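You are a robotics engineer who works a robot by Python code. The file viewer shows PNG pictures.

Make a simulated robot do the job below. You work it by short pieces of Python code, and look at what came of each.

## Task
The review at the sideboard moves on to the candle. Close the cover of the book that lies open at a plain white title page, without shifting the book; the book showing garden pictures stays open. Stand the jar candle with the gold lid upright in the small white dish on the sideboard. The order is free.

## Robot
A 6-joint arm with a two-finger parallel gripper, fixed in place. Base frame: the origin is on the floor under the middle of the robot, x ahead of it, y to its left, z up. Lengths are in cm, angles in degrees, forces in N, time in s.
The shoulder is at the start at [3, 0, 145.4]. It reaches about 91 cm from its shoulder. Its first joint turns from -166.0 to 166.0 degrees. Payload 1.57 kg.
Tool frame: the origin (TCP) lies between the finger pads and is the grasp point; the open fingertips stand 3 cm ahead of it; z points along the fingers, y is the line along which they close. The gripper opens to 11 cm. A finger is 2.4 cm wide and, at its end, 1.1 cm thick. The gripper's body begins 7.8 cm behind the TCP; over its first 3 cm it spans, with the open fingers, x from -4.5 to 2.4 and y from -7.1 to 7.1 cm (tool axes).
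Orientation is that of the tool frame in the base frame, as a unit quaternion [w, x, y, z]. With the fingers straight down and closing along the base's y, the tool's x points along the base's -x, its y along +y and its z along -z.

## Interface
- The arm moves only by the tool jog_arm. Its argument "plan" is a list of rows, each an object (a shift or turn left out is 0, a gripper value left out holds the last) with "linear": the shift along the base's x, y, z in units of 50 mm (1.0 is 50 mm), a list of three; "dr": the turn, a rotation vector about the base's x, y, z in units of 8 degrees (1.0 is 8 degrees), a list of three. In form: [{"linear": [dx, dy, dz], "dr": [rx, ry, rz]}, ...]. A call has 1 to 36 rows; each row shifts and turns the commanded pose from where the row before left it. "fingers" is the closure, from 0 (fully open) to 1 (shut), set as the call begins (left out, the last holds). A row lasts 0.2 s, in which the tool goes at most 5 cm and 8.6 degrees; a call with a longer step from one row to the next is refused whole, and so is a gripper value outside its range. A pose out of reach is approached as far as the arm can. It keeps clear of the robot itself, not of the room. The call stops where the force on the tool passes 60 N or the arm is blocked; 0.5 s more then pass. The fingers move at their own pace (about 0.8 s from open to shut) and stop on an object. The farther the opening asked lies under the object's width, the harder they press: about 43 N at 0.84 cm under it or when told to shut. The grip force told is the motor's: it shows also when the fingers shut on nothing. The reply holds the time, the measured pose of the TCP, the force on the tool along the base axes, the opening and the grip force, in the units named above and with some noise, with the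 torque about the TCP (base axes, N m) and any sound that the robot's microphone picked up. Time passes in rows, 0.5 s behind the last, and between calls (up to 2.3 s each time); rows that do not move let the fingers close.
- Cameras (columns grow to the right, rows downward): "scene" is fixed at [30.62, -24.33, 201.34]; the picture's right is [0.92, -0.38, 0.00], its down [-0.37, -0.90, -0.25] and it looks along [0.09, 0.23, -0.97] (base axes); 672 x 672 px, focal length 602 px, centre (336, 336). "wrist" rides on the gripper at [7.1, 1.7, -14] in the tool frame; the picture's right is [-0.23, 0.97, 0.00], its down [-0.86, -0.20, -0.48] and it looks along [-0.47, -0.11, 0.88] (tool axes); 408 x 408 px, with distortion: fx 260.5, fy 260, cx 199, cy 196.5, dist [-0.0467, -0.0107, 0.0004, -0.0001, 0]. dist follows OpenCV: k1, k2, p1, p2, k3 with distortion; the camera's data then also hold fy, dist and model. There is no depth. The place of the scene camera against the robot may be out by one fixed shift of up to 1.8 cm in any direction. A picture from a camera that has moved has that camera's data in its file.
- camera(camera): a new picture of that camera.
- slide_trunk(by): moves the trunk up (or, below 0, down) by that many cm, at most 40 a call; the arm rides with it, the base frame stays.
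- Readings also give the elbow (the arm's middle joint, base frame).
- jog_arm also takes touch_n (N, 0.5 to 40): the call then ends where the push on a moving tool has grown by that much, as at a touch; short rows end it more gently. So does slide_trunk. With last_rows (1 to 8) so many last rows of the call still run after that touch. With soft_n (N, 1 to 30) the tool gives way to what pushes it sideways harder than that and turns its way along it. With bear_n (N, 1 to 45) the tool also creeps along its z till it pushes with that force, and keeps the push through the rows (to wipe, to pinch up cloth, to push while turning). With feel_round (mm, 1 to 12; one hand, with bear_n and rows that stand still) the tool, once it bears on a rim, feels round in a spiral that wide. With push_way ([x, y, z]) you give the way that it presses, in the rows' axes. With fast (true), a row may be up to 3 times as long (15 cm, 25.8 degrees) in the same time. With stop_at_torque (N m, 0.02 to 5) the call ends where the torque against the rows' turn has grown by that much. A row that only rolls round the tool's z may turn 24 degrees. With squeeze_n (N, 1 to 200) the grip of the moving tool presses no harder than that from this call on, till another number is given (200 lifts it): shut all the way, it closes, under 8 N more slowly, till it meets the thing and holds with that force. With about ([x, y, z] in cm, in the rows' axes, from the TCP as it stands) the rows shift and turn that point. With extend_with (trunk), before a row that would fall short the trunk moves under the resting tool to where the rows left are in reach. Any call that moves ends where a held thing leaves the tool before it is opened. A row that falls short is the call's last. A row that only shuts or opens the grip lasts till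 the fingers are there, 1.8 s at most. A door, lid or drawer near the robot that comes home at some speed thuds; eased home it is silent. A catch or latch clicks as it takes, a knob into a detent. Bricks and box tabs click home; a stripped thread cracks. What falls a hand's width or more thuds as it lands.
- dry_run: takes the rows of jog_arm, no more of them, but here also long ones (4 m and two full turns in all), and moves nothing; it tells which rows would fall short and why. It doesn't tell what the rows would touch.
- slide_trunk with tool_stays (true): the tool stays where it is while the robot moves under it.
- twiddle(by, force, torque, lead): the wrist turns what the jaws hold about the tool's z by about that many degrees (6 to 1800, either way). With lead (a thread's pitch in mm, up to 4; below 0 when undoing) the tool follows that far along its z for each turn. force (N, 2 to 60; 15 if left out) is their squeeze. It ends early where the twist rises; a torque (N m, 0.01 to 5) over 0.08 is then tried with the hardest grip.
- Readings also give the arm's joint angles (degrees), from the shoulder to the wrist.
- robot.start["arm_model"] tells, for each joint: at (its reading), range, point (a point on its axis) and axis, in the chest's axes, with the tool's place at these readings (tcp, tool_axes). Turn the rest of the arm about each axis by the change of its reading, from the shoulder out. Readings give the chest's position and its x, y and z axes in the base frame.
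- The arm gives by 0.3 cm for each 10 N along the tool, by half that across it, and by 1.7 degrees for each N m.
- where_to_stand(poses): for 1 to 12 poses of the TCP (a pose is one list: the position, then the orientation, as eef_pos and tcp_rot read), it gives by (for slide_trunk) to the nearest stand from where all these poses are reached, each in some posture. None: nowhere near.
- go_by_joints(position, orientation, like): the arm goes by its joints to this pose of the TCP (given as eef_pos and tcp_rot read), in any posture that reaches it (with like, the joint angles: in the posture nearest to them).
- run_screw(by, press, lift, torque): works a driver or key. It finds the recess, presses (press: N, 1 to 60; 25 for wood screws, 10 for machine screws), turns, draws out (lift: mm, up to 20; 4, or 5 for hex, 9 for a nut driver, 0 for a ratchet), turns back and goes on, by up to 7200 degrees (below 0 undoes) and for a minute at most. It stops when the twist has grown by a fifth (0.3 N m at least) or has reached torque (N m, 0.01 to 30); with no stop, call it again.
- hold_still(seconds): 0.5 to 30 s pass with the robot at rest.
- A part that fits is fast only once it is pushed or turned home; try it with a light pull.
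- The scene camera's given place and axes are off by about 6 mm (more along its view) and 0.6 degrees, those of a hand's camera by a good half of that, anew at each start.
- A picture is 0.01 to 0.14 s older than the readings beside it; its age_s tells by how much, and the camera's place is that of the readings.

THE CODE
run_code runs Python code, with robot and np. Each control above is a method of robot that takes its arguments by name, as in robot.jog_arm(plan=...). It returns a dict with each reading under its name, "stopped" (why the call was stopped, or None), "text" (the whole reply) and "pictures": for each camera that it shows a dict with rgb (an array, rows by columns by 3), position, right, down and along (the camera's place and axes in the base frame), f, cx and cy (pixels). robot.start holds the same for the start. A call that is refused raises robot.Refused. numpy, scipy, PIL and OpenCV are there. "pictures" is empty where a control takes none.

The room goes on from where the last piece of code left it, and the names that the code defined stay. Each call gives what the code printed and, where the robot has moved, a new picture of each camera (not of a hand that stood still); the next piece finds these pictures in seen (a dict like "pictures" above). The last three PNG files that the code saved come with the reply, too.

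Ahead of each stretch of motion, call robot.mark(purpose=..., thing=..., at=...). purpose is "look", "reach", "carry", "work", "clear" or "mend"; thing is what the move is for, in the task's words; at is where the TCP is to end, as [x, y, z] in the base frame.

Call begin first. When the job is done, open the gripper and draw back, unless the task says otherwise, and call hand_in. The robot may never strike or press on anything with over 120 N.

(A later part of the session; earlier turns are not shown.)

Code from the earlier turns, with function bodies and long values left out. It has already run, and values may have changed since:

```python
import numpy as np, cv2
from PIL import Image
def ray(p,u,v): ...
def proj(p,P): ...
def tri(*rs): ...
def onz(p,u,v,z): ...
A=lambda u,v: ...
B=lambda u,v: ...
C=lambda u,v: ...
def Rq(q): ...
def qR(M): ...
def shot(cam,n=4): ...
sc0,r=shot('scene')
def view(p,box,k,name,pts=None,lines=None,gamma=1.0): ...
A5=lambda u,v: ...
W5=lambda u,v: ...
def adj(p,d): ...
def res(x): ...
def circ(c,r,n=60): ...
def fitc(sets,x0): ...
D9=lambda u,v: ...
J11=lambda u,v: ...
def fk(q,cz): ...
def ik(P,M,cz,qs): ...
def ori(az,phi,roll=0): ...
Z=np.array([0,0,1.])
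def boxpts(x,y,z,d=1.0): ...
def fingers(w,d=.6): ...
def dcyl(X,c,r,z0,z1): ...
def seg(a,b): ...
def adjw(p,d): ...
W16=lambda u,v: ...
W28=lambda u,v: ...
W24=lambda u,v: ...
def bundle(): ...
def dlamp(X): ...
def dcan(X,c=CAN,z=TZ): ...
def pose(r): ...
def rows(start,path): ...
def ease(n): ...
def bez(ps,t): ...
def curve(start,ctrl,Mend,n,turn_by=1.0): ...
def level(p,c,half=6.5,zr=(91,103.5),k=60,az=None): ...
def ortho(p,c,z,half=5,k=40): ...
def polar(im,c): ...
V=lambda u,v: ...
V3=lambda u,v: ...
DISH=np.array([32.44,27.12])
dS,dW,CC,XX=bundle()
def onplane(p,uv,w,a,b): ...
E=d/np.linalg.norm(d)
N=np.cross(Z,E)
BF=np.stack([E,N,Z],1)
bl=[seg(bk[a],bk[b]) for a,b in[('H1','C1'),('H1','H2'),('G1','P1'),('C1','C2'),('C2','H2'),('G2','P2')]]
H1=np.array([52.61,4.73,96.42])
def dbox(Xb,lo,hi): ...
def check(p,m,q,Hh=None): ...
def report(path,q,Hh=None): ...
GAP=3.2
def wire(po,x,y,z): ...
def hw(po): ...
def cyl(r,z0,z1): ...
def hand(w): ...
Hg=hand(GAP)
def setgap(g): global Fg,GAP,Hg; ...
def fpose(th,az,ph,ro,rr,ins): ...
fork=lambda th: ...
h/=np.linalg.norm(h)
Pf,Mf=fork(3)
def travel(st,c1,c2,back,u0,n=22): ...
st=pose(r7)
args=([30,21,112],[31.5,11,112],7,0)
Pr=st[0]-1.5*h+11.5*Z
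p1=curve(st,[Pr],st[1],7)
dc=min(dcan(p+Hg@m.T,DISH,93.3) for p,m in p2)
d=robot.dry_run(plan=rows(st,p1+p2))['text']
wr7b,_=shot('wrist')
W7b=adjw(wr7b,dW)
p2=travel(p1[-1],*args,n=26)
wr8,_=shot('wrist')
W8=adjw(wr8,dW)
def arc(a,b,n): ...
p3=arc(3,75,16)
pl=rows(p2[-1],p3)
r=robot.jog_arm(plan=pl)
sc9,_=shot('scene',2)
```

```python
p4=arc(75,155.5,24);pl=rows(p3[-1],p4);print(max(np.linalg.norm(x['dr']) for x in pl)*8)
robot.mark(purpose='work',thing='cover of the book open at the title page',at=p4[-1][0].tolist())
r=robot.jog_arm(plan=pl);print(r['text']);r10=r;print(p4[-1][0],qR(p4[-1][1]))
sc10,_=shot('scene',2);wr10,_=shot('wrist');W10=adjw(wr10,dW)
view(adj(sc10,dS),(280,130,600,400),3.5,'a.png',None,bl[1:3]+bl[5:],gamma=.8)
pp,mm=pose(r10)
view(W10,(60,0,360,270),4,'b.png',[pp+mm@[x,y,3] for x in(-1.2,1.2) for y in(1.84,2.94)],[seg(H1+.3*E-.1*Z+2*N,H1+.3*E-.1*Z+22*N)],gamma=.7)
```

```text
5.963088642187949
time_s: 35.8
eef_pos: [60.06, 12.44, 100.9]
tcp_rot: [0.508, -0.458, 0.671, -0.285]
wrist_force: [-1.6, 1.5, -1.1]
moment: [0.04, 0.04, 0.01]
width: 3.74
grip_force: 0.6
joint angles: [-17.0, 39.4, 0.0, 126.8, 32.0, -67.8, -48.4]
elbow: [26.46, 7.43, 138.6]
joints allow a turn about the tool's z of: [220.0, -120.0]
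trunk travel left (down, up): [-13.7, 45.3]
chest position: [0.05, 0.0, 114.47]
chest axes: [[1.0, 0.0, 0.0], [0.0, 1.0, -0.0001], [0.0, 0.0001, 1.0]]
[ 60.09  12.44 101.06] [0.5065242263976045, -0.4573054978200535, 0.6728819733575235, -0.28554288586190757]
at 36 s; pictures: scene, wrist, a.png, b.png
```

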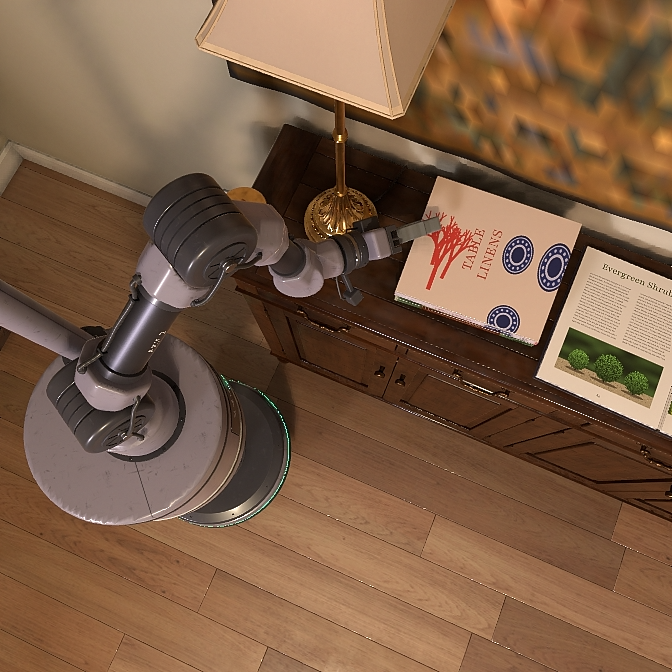

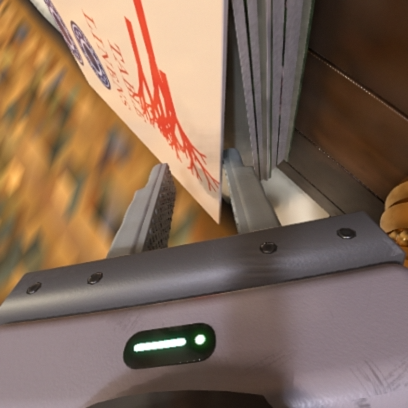

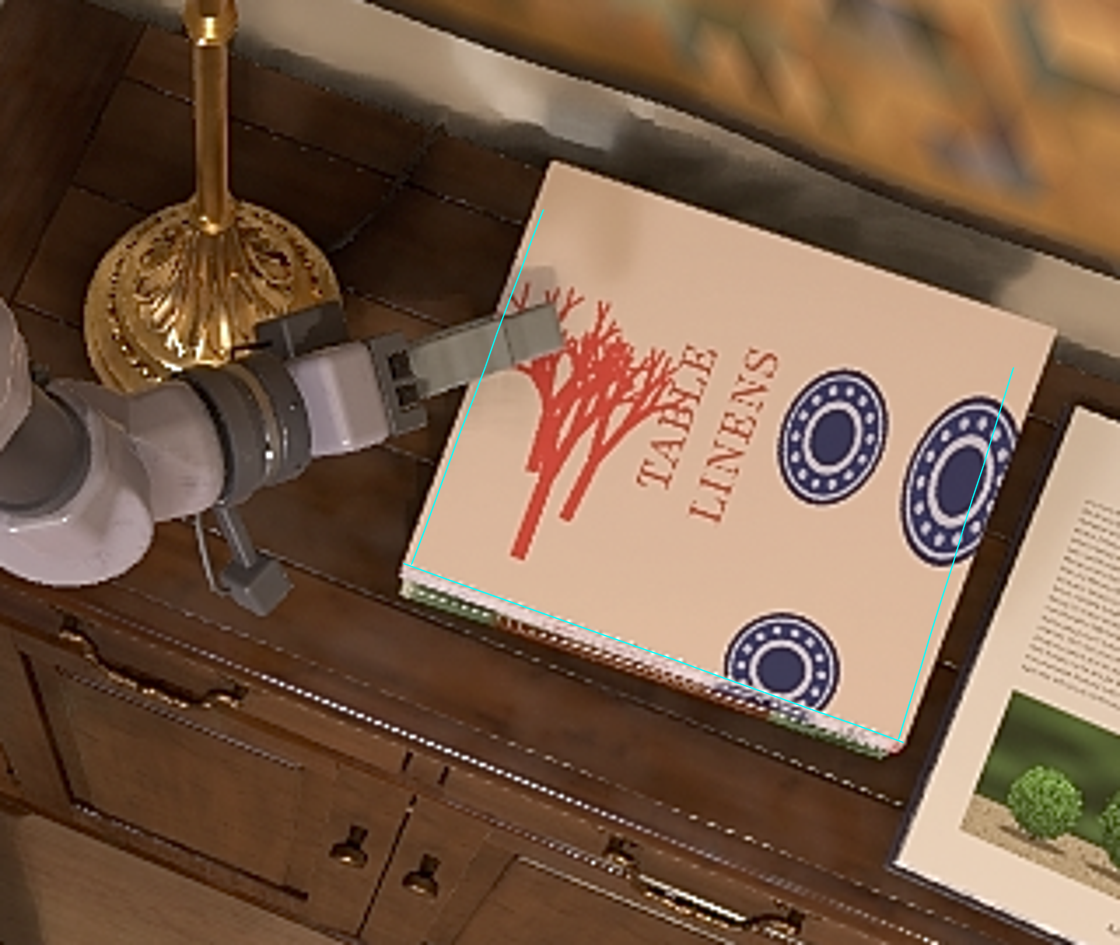

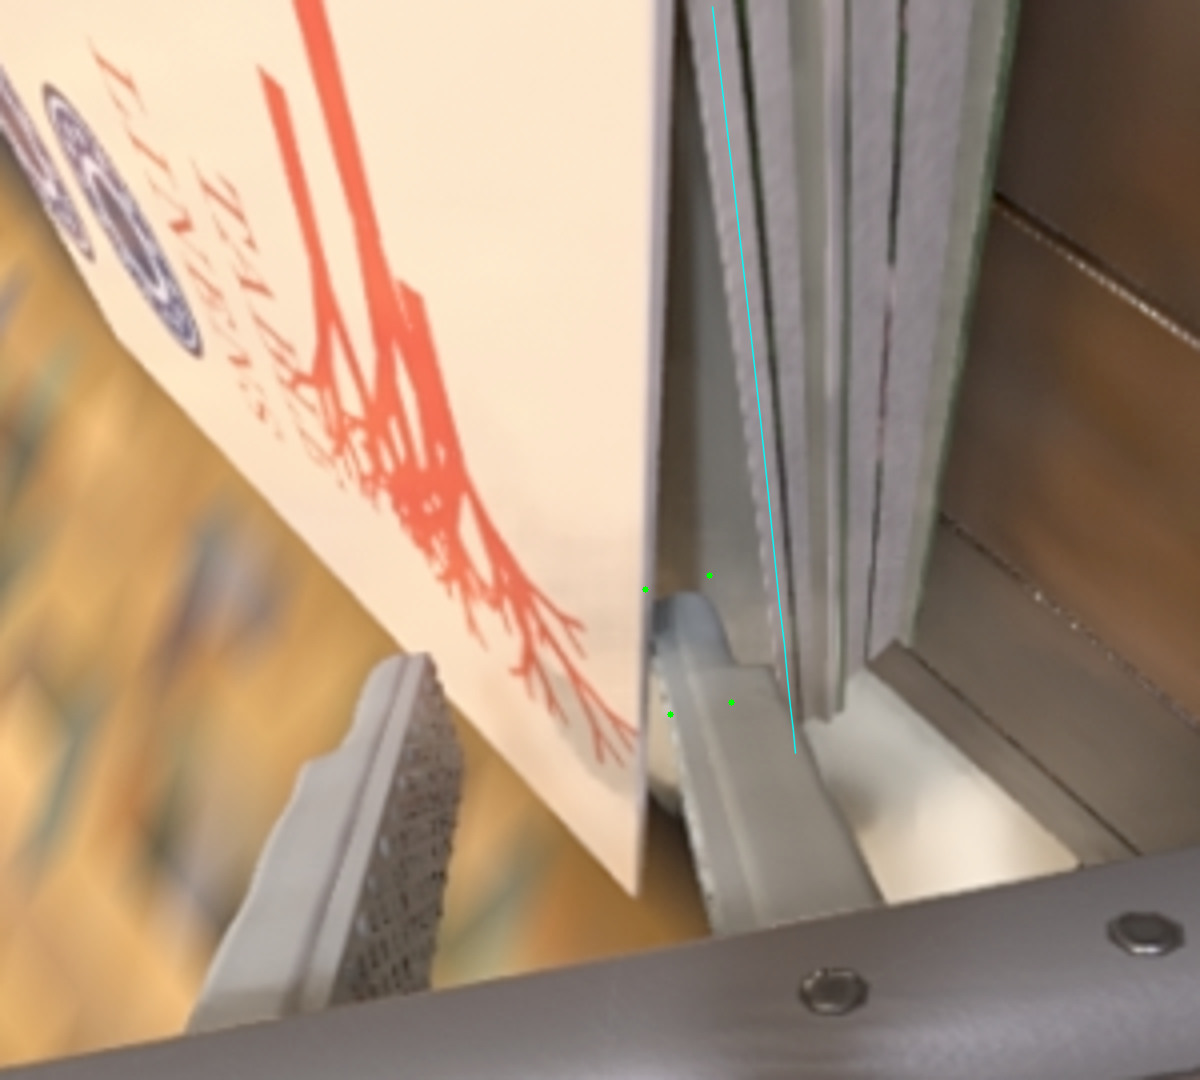

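```python
st=pose(r10);h=st[1][:,2]*[1,1,0];h/=np.linalg.norm(h);q=np.array(r10['joint angles'])
report([st],q)
for s_ in np.arange(.4,4.1,.4):
    for dz in np.arange(0,1.6,.1):
        _,d=check(st[0]-s_*h-(dz+.1)*Z,st[1],q)
        if d['page']<.45:break
    _,d=check(st[0]-s_*h-dz*Z,st[1],q);print(round(s_,1),round(dz,1),' '.join(f'{k}={v:.1f}' for k,v in d.items()))
S10=adj(sc10,dS)
T35=lambda u,v:(280+u/3.5,130+v/3.5)
for a,b in[((552,160),(637,900)),((1057,330),(118,338))]:
    X,e_=tri(ray(S10,*T35(*a)),ray(W10,*V(*b)));Y=(X-H1)@BF;print(Y,np.hypot(Y[1],Y[2]),np.degrees(np.arctan2(Y[2],Y[1])),e_)
```

```text
[ 60.06  12.44 100.9 ] lo=160.2 hi=166.9 i0=4.4 i1=1.9 page=0.6 lamp=2.6 can=9.1 table=4.7 trunk=15.3 [-17.  40. 127.  32. -68. -48.]
0.4 0.1 lo=160.2 hi=168.0 i0=4.1 i1=1.6 page=0.5 lamp=2.5 can=9.0 table=4.6 trunk=14.9
0.8 0.1 lo=159.7 hi=168.8 i0=3.8 i1=1.3 page=0.5 lamp=2.5 can=9.0 table=4.6 trunk=14.5
1.2 0.1 lo=159.2 hi=169.6 i0=3.6 i1=1.1 page=0.5 lamp=2.5 can=8.9 table=4.6 trunk=14.2
1.6 0.1 lo=158.7 hi=170.4 i0=3.3 i1=0.8 page=0.5 lamp=2.5 can=8.8 table=4.6 trunk=13.8
2.0 0.2 lo=158.6 hi=171.7 i0=3.0 i1=0.5 page=0.5 lamp=2.4 can=8.7 table=4.5 trunk=13.4
2.4 0.7 lo=160.5 hi=175.1 i0=2.8 i1=0.3 page=0.5 lamp=2.1 can=8.5 table=4.0 trunk=12.9
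2.8 1.1 lo=162.0 hi=nan i0=2.5 i1=-0.0 page=0.5 lamp=1.8 can=8.3 table=3.6 trunk=12.3
3.2 1.5 lo=163.7 hi=nan i0=2.2 i1=-0.3 page=0.6 lamp=1.7 can=8.2 table=3.2 trunk=11.8
3.6 1.5 lo=163.2 hi=nan i0=2.0 i1=-0.5 page=0.8 lamp=1.8 can=8.1 table=3.2 trunk=11.5
4.0 1.5 lo=162.7 hi=nan i0=1.7 i1=-0.8 page=1.1 lamp=1.9 can=8.1 table=3.2 trunk=11.1
[ 0.11 21.52  5.37] 22.182737089562632 14.001620531411305 [0.09, 0.09]
[26.92 21.52  5.36] 22.182147344590486 13.986550681429007 [0.04, 0.04]
at 36 s; pictures: none, as the robot has not moved
```

```python
ss=[.25,.6,1.0,1.4,1.75,2.0,2.2,2.35,2.48,2.6,2.72,2.9,3.2,3.6,4.0]
dz=[0,0,0,0,.03,.12,.3,.5,.72,.93,1.1,1.2,1.2,1.1,.9]
p5=[(st[0]-a*h-b*Z,st[1]) for a,b in zip(ss,dz)]
robot.mark(purpose='work',thing='cover of the book open at the title page',at=p5[-1][0].tolist())
r=robot.jog_arm(plan=rows(st,p5));print(r['text']);r11=r
sc11,_=shot('scene',3);wr11,_=shot('wrist');W11=adjw(wr11,dW);S11=adj(sc11,dS)
closed=[np.vstack([seg(H1+.3*Z+a[0]*E+a[1]*N,H1+.3*Z+b[0]*E+b[1]*N) for a,b in[((0,0),(0,22.2)),((0,22.2),(26.9,22.2)),((26.9,22.2),(26.9,0)),((26.9,0),(0,0))]])]
view(S11,(280,130,600,400),3.5,'a.png',None,closed,gamma=.8)
view(W11,(60,0,360,270),4,'b.png',None,None,gamma=.7)
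```

```text
time_s: 39.3
eef_pos: [56.14, 12.09, 100.14]
tcp_rot: [0.508, -0.458, 0.671, -0.285]
wrist_force: [-0.3, -0.1, -0.3]
moment: [0.0, 0.02, 0.01]
width: 3.69
grip_force: 0.1
joint angles: [-18.4, 38.7, 0.0, 134.3, 35.5, -76.1, -44.0]
elbow: [25.85, 7.8, 138.92]
joints allow a turn about the tool's z of: [210.0, -120.0]
trunk travel left (down, up): [-13.7, 45.3]
chest position: [0.06, -0.01, 114.47]
chest axes: [[1.0, 0.0, -0.0001], [0.0, 1.0, 0.0], [0.0001, 0.0, 1.0]]
heard: thud
at 39 s; pictures: scene, wrist, a.png, b.png
```

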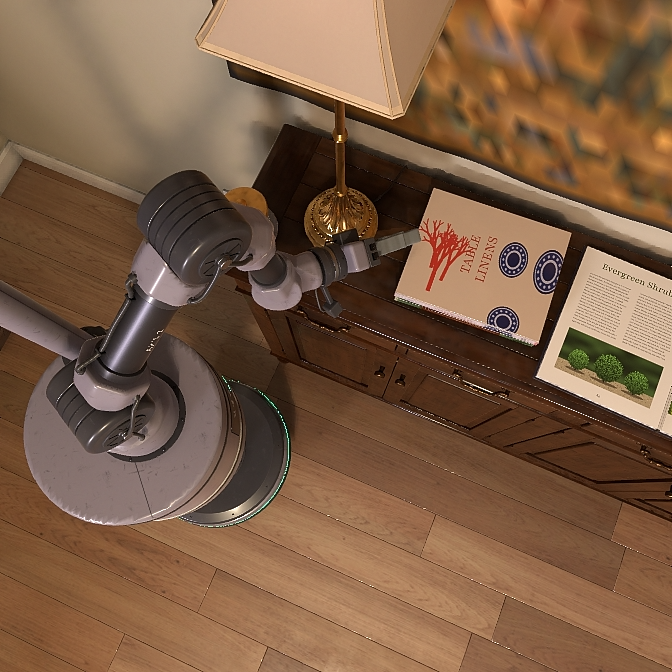

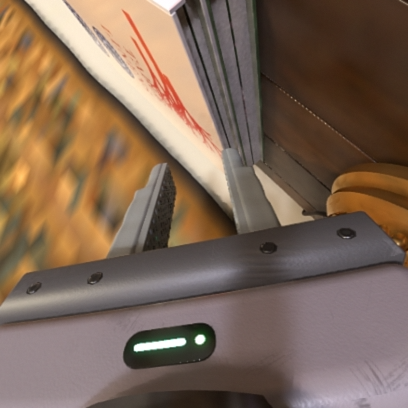

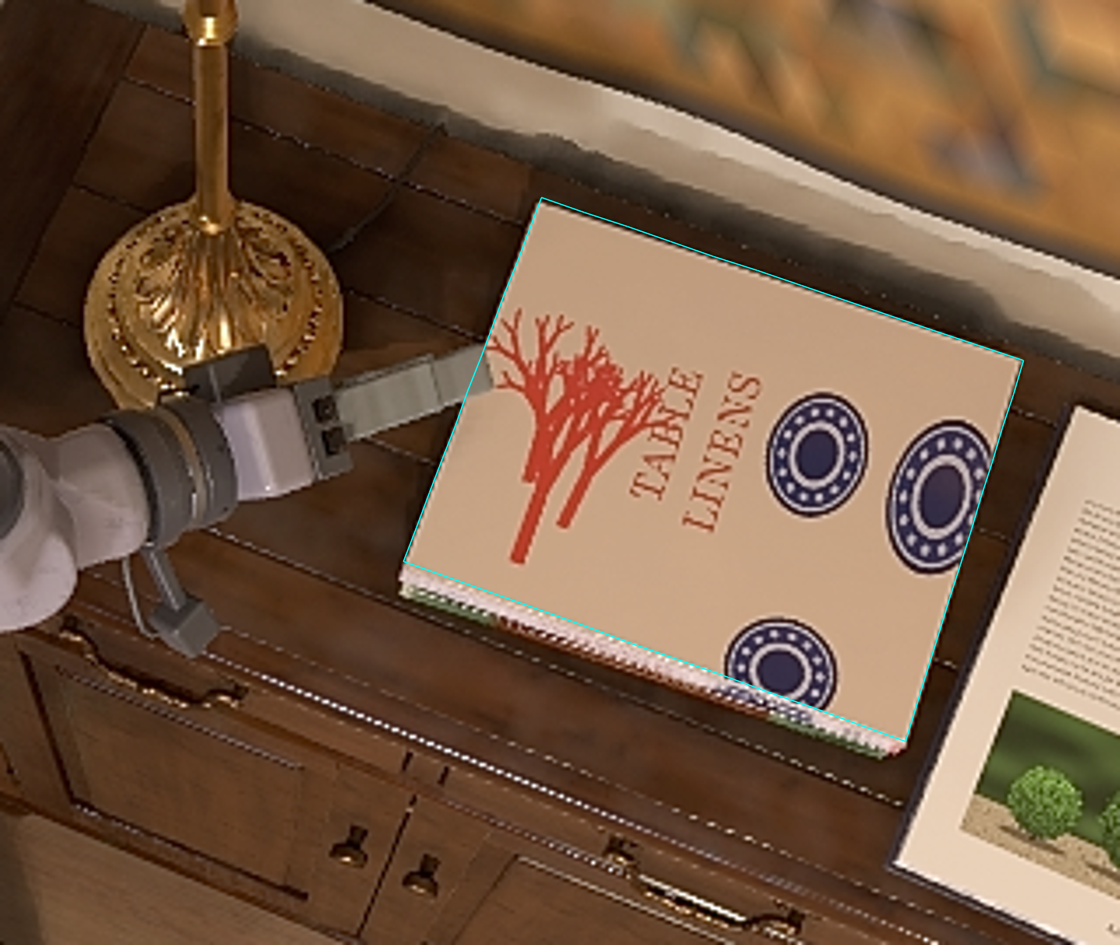

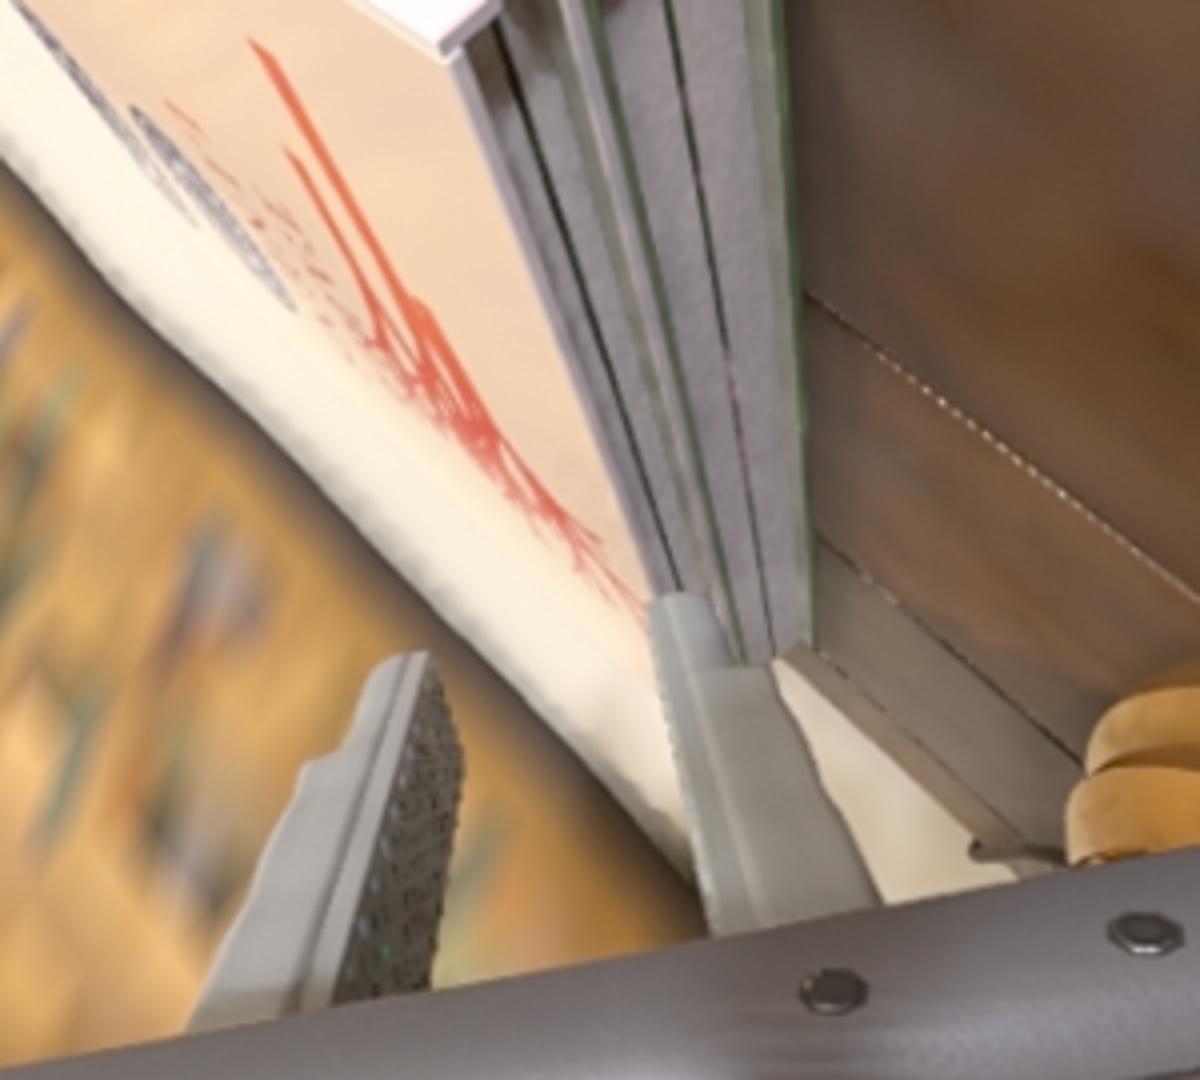

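```python
st=pose(r11);Pz=np.array([52.5,1.5,113.])
p6=curve(st,[st[0]+[-1.5,-2,5],Pz],st[1],9)
report([st]+p6,np.array(r11['joint angles']),hand(11))
dl=min(dlamp(p+hand(11)@m.T) for p,m in p6)
d=robot.dry_run(plan=rows(st,p6))['text'];print(d,dl)
if 'every row' in d and dl>1.5:
    robot.mark(purpose='clear',thing='cover of the book open at the title page',at=Pz.tolist())
    r=robot.jog_arm(plan=rows(st,p6),fingers=0.0);print(r['text'])
    sc12,_=shot('scene',3);S12=adj(sc12,dS)
    view(S12,(190,120,672,450),2.6,'a.png',None,closed+[circ([*DISH,94.6],5.45),circ([*DISH,102.5],4.35)],gamma=.8)
    Image.fromarray(np.clip(np.abs(sc12['rgb'].astype(int)-sc0['rgb'])*3,0,255).astype(np.uint8)).save('b.png')
```

```text
[ 56.14  12.09 100.14] lo=158.6 hi=nan i0=1.7 i1=-0.8 page=1.3 lamp=0.3 can=8.3 table=0.8 trunk=11.5 [-18.  39. 134.  35. -76. -44.]
[ 55.98  11.86 100.68] lo=154.9 hi=nan i0=1.8 i1=-0.7 page=1.6 lamp=0.8 can=8.7 table=1.3 trunk=11.6 [-18.  38. 135.  35. -75. -44.]
[ 55.67  11.34 101.71] lo=148.1 hi=nan i0=1.9 i1=-0.6 page=2.0 lamp=1.8 can=9.5 table=2.4 trunk=11.8 [-17.  35. 136.  34. -74. -45.]
[ 55.26  10.47 103.14] lo=139.9 hi=nan i0=2.2 i1=-0.3 page=2.6 lamp=3.2 can=10.8 table=3.8 trunk=12.3 [-16.  32. 138.  32. -72. -46.]
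[ 54.75   9.21 104.89] lo=129.7 hi=137.8 i0=2.7 i1=0.2 page=3.0 lamp=4.9 can=12.4 table=5.6 trunk=13.1 [-14.  28. 140.  29. -70. -47.]
[ 54.2    7.6  106.85] lo=118.8 hi=114.9 i0=3.4 i1=0.9 page=4.0 lamp=7.1 can=14.0 table=7.5 trunk=14.2 [-11.  24. 141.  25. -67. -47.]
[ 53.64   5.76 108.85] lo=108.8 hi=95.4 i0=4.2 i1=1.7 page=5.6 lamp=9.7 can=16.2 table=9.5 trunk=15.6 [ -8.  19. 143.  20. -63. -48.]
[ 53.13   3.93 110.7 ] lo=100.7 hi=81.5 i0=5.1 i1=2.6 page=7.3 lamp=12.2 can=18.4 table=11.4 trunk=17.1 [ -4.  15. 144.  14. -58. -48.]
[ 52.73   2.4  112.17] lo=95.1 hi=74.1 i0=5.8 i1=3.3 page=8.8 lamp=14.0 can=20.3 table=12.8 trunk=18.3 [ -1.  12. 144.   9. -55. -47.]
[ 52.5   1.5 113. ] lo=92.2 hi=70.5 i0=6.3 i1=3.8 page=9.6 lamp=15.0 can=21.2 table=13.7 trunk=19.0 [  1.  10. 144.   6. -53. -46.]
every row is in reach 0.789015555954151
at 39 s; pictures: scene, wrist
```

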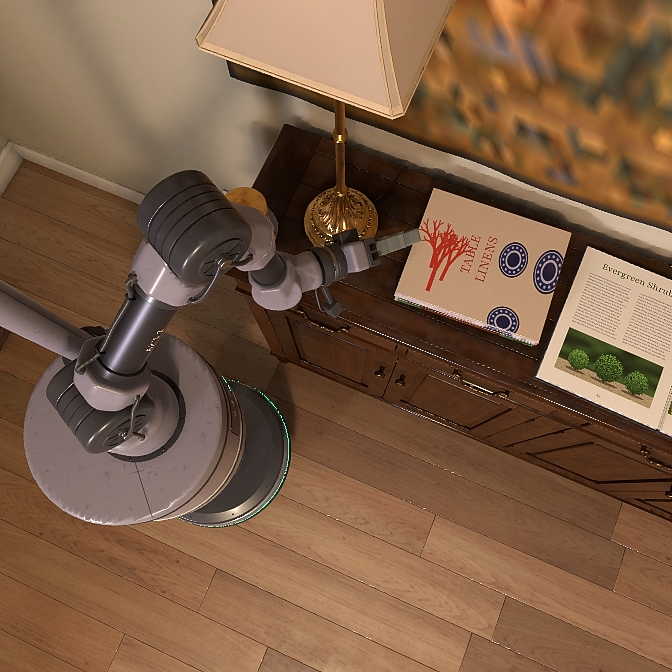

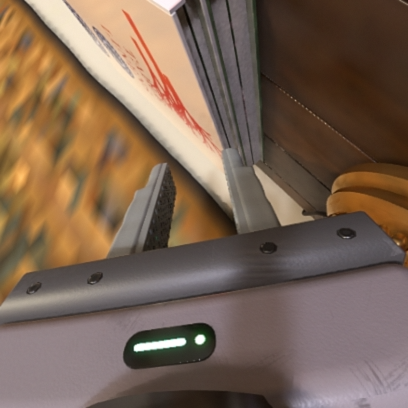

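```python
Pz=np.array([52.3,2.0,114.])
p6=curve(st,[st[0]+[-2.5,-1.5,8],Pz],st[1],8)
for i,(p,m) in enumerate(p6): report([(p,m)],np.array(r11['joint angles']),hand(8 if i==0 else 11))
dl=min(dlamp(p+hand(8 if i==0 else 11)@m.T) for i,(p,m) in enumerate(p6))
d=robot.dry_run(plan=rows(st,p6))['text'];print(d,dl)
if 'every row' in d and dl>1.5:
    robot.mark(purpose='clear',thing='cover of the book open at the title page',at=Pz.tolist())
    r=robot.jog_arm(plan=rows(st,p6),fingers=0.0);print(r['text'])
    sc12,_=shot('scene',3);S12=adj(sc12,dS)
    view(S12,(190,120,672,450),2.6,'a.png',None,closed+[circ([*DISH,94.6],5.45),circ([*DISH,102.5],4.35)],gamma=.8)
    Image.fromarray(np.clip(np.abs(sc12['rgb'].astype(int)-sc0['rgb'])*3,0,255).astype(np.uint8)).save('b.png')
```

```text
[ 55.83  11.87 101.15] lo=152.2 hi=nan i0=1.7 i1=-0.8 page=1.9 lamp=2.4 can=8.8 table=3.1 trunk=11.7 [-18.  37. 135.  35. -75. -45.]
[ 55.28  11.32 102.95] lo=142.1 hi=nan i0=1.6 i1=-0.9 page=3.1 lamp=2.3 can=9.9 table=3.6 trunk=12.3 [-18.  33. 137.  34. -72. -46.]
[ 54.61  10.32 105.2 ] lo=130.9 hi=nan i0=1.8 i1=-0.7 page=3.9 lamp=4.1 can=11.4 table=5.9 trunk=13.4 [-16.  28. 139.  31. -69. -47.]
[ 53.93   8.82 107.6 ] lo=119.9 hi=nan i0=2.3 i1=-0.2 page=5.2 lamp=6.7 can=13.2 table=8.3 trunk=14.9 [-14.  22. 141.  28. -65. -49.]
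[ 53.31   6.91 109.89] lo=109.7 hi=104.3 i0=3.2 i1=0.7 page=6.8 lamp=9.5 can=15.6 table=10.5 trunk=16.5 [-10.  17. 143.  22. -60. -50.]
[ 52.82   4.86 111.82] lo=101.5 hi=88.9 i0=4.2 i1=1.7 page=8.5 lamp=11.5 can=18.1 table=12.5 trunk=18.0 [ -6.  13. 144.  16. -56. -49.]
[ 52.47   3.06 113.25] lo=95.8 hi=78.4 i0=5.2 i1=2.7 page=9.9 lamp=13.5 can=20.0 table=13.9 trunk=19.2 [ -2.   9. 144.  10. -52. -48.]
[ 52.3   2.  114. ] lo=92.8 hi=73.9 i0=5.8 i1=3.3 page=10.6 lamp=14.5 can=21.1 table=14.7 trunk=19.9 [  0.   8. 144.   6. -50. -47.]
every row is in reach 2.3271272651833717
time_s: 41.2
eef_pos: [52.22, 1.77, 113.77]
tcp_rot: [0.508, -0.458, 0.672, -0.285]
wrist_force: [0.9, -0.5, -0.1]
moment: [-0.01, 0.0, 0.03]
width: 11.0
grip_force: 0.1
joint angles: [0.4, 7.5, 0.0, 144.4, 5.7, -50.5, -46.5]
elbow: [10.97, -0.02, 147.76]
joints allow a turn about the tool's z of: [220.0, -120.0]
trunk travel left (down, up): [-13.7, 45.3]
chest position: [0.05, -0.01, 114.47]
chest axes: [[1.0, 0.0, 0.0], [0.0, 1.0, 0.0], [0.0, 0.0, 1.0]]
at 41 s; pictures: scene, wrist, a.png, b.png
```

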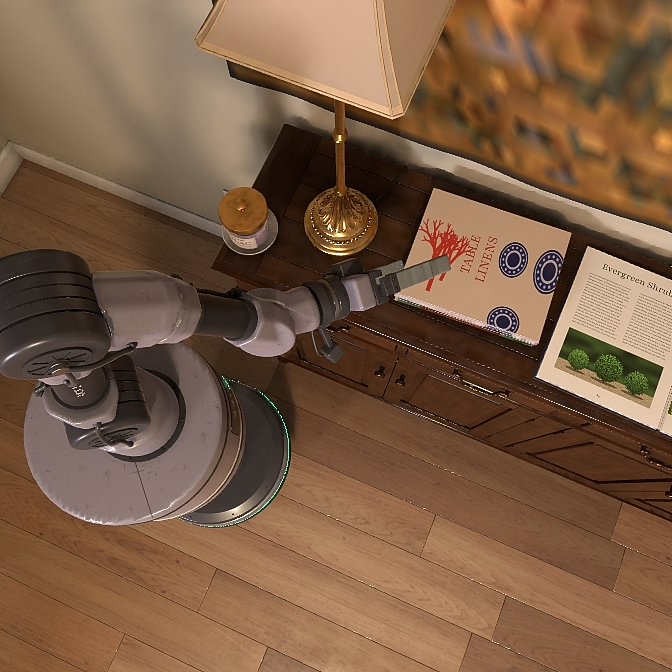

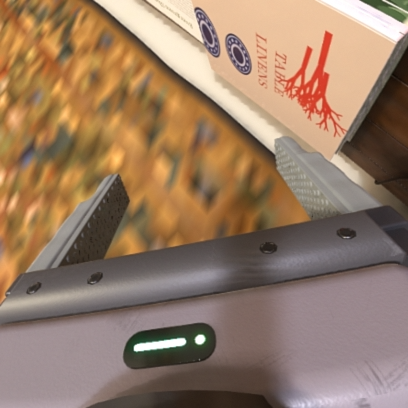

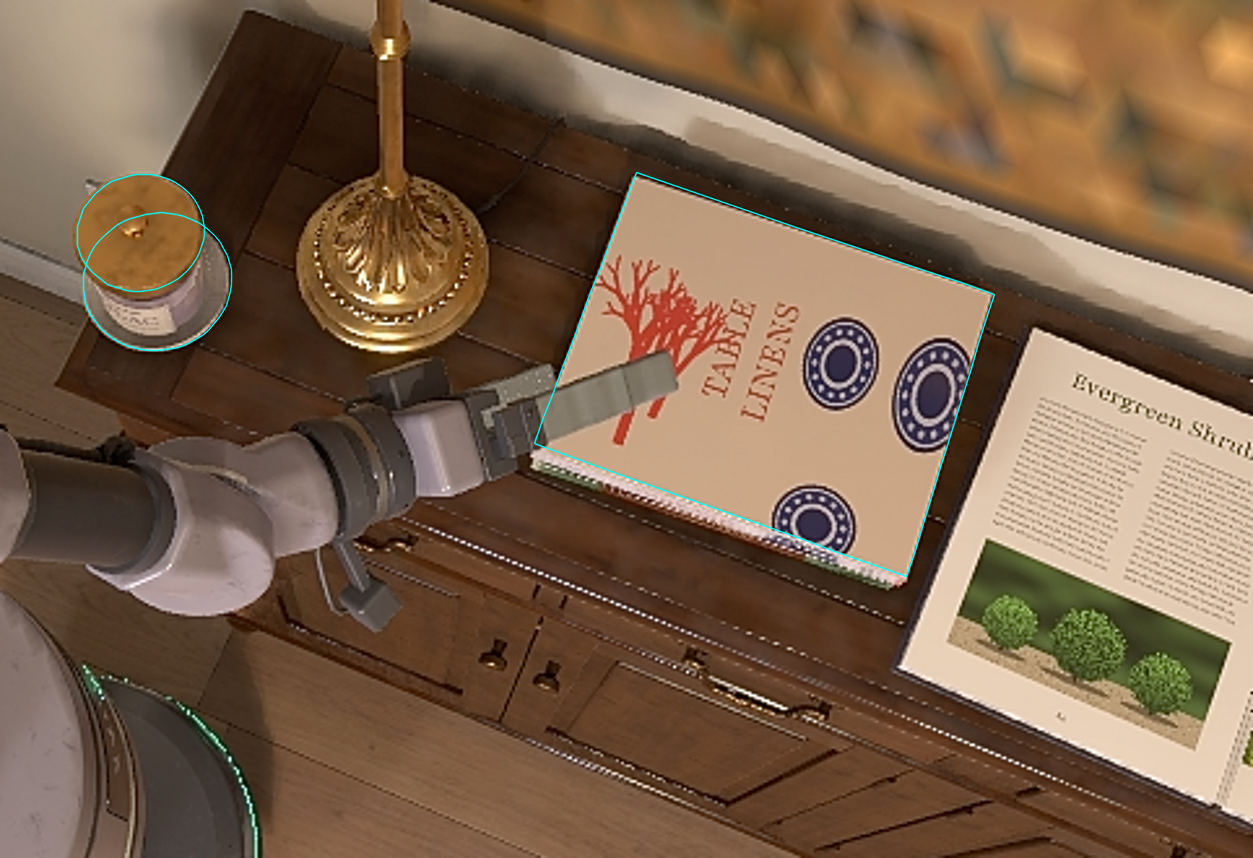

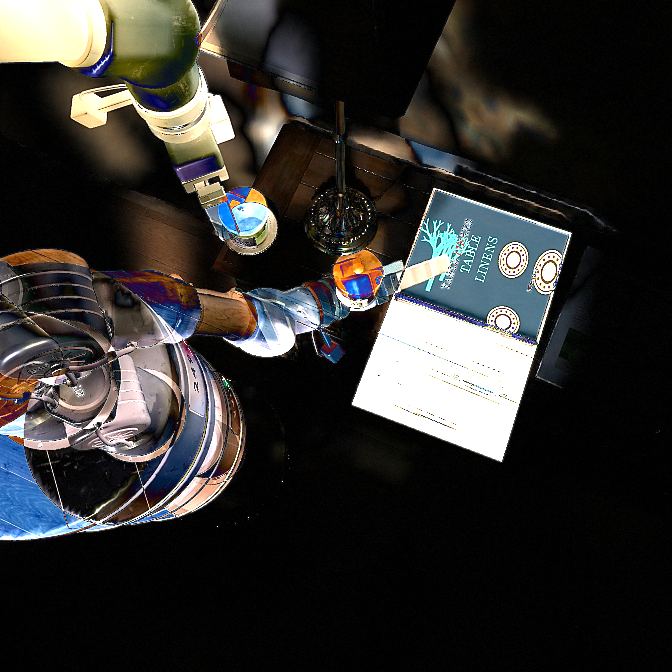

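Request:
hand_in()

```text
Handed in.
```

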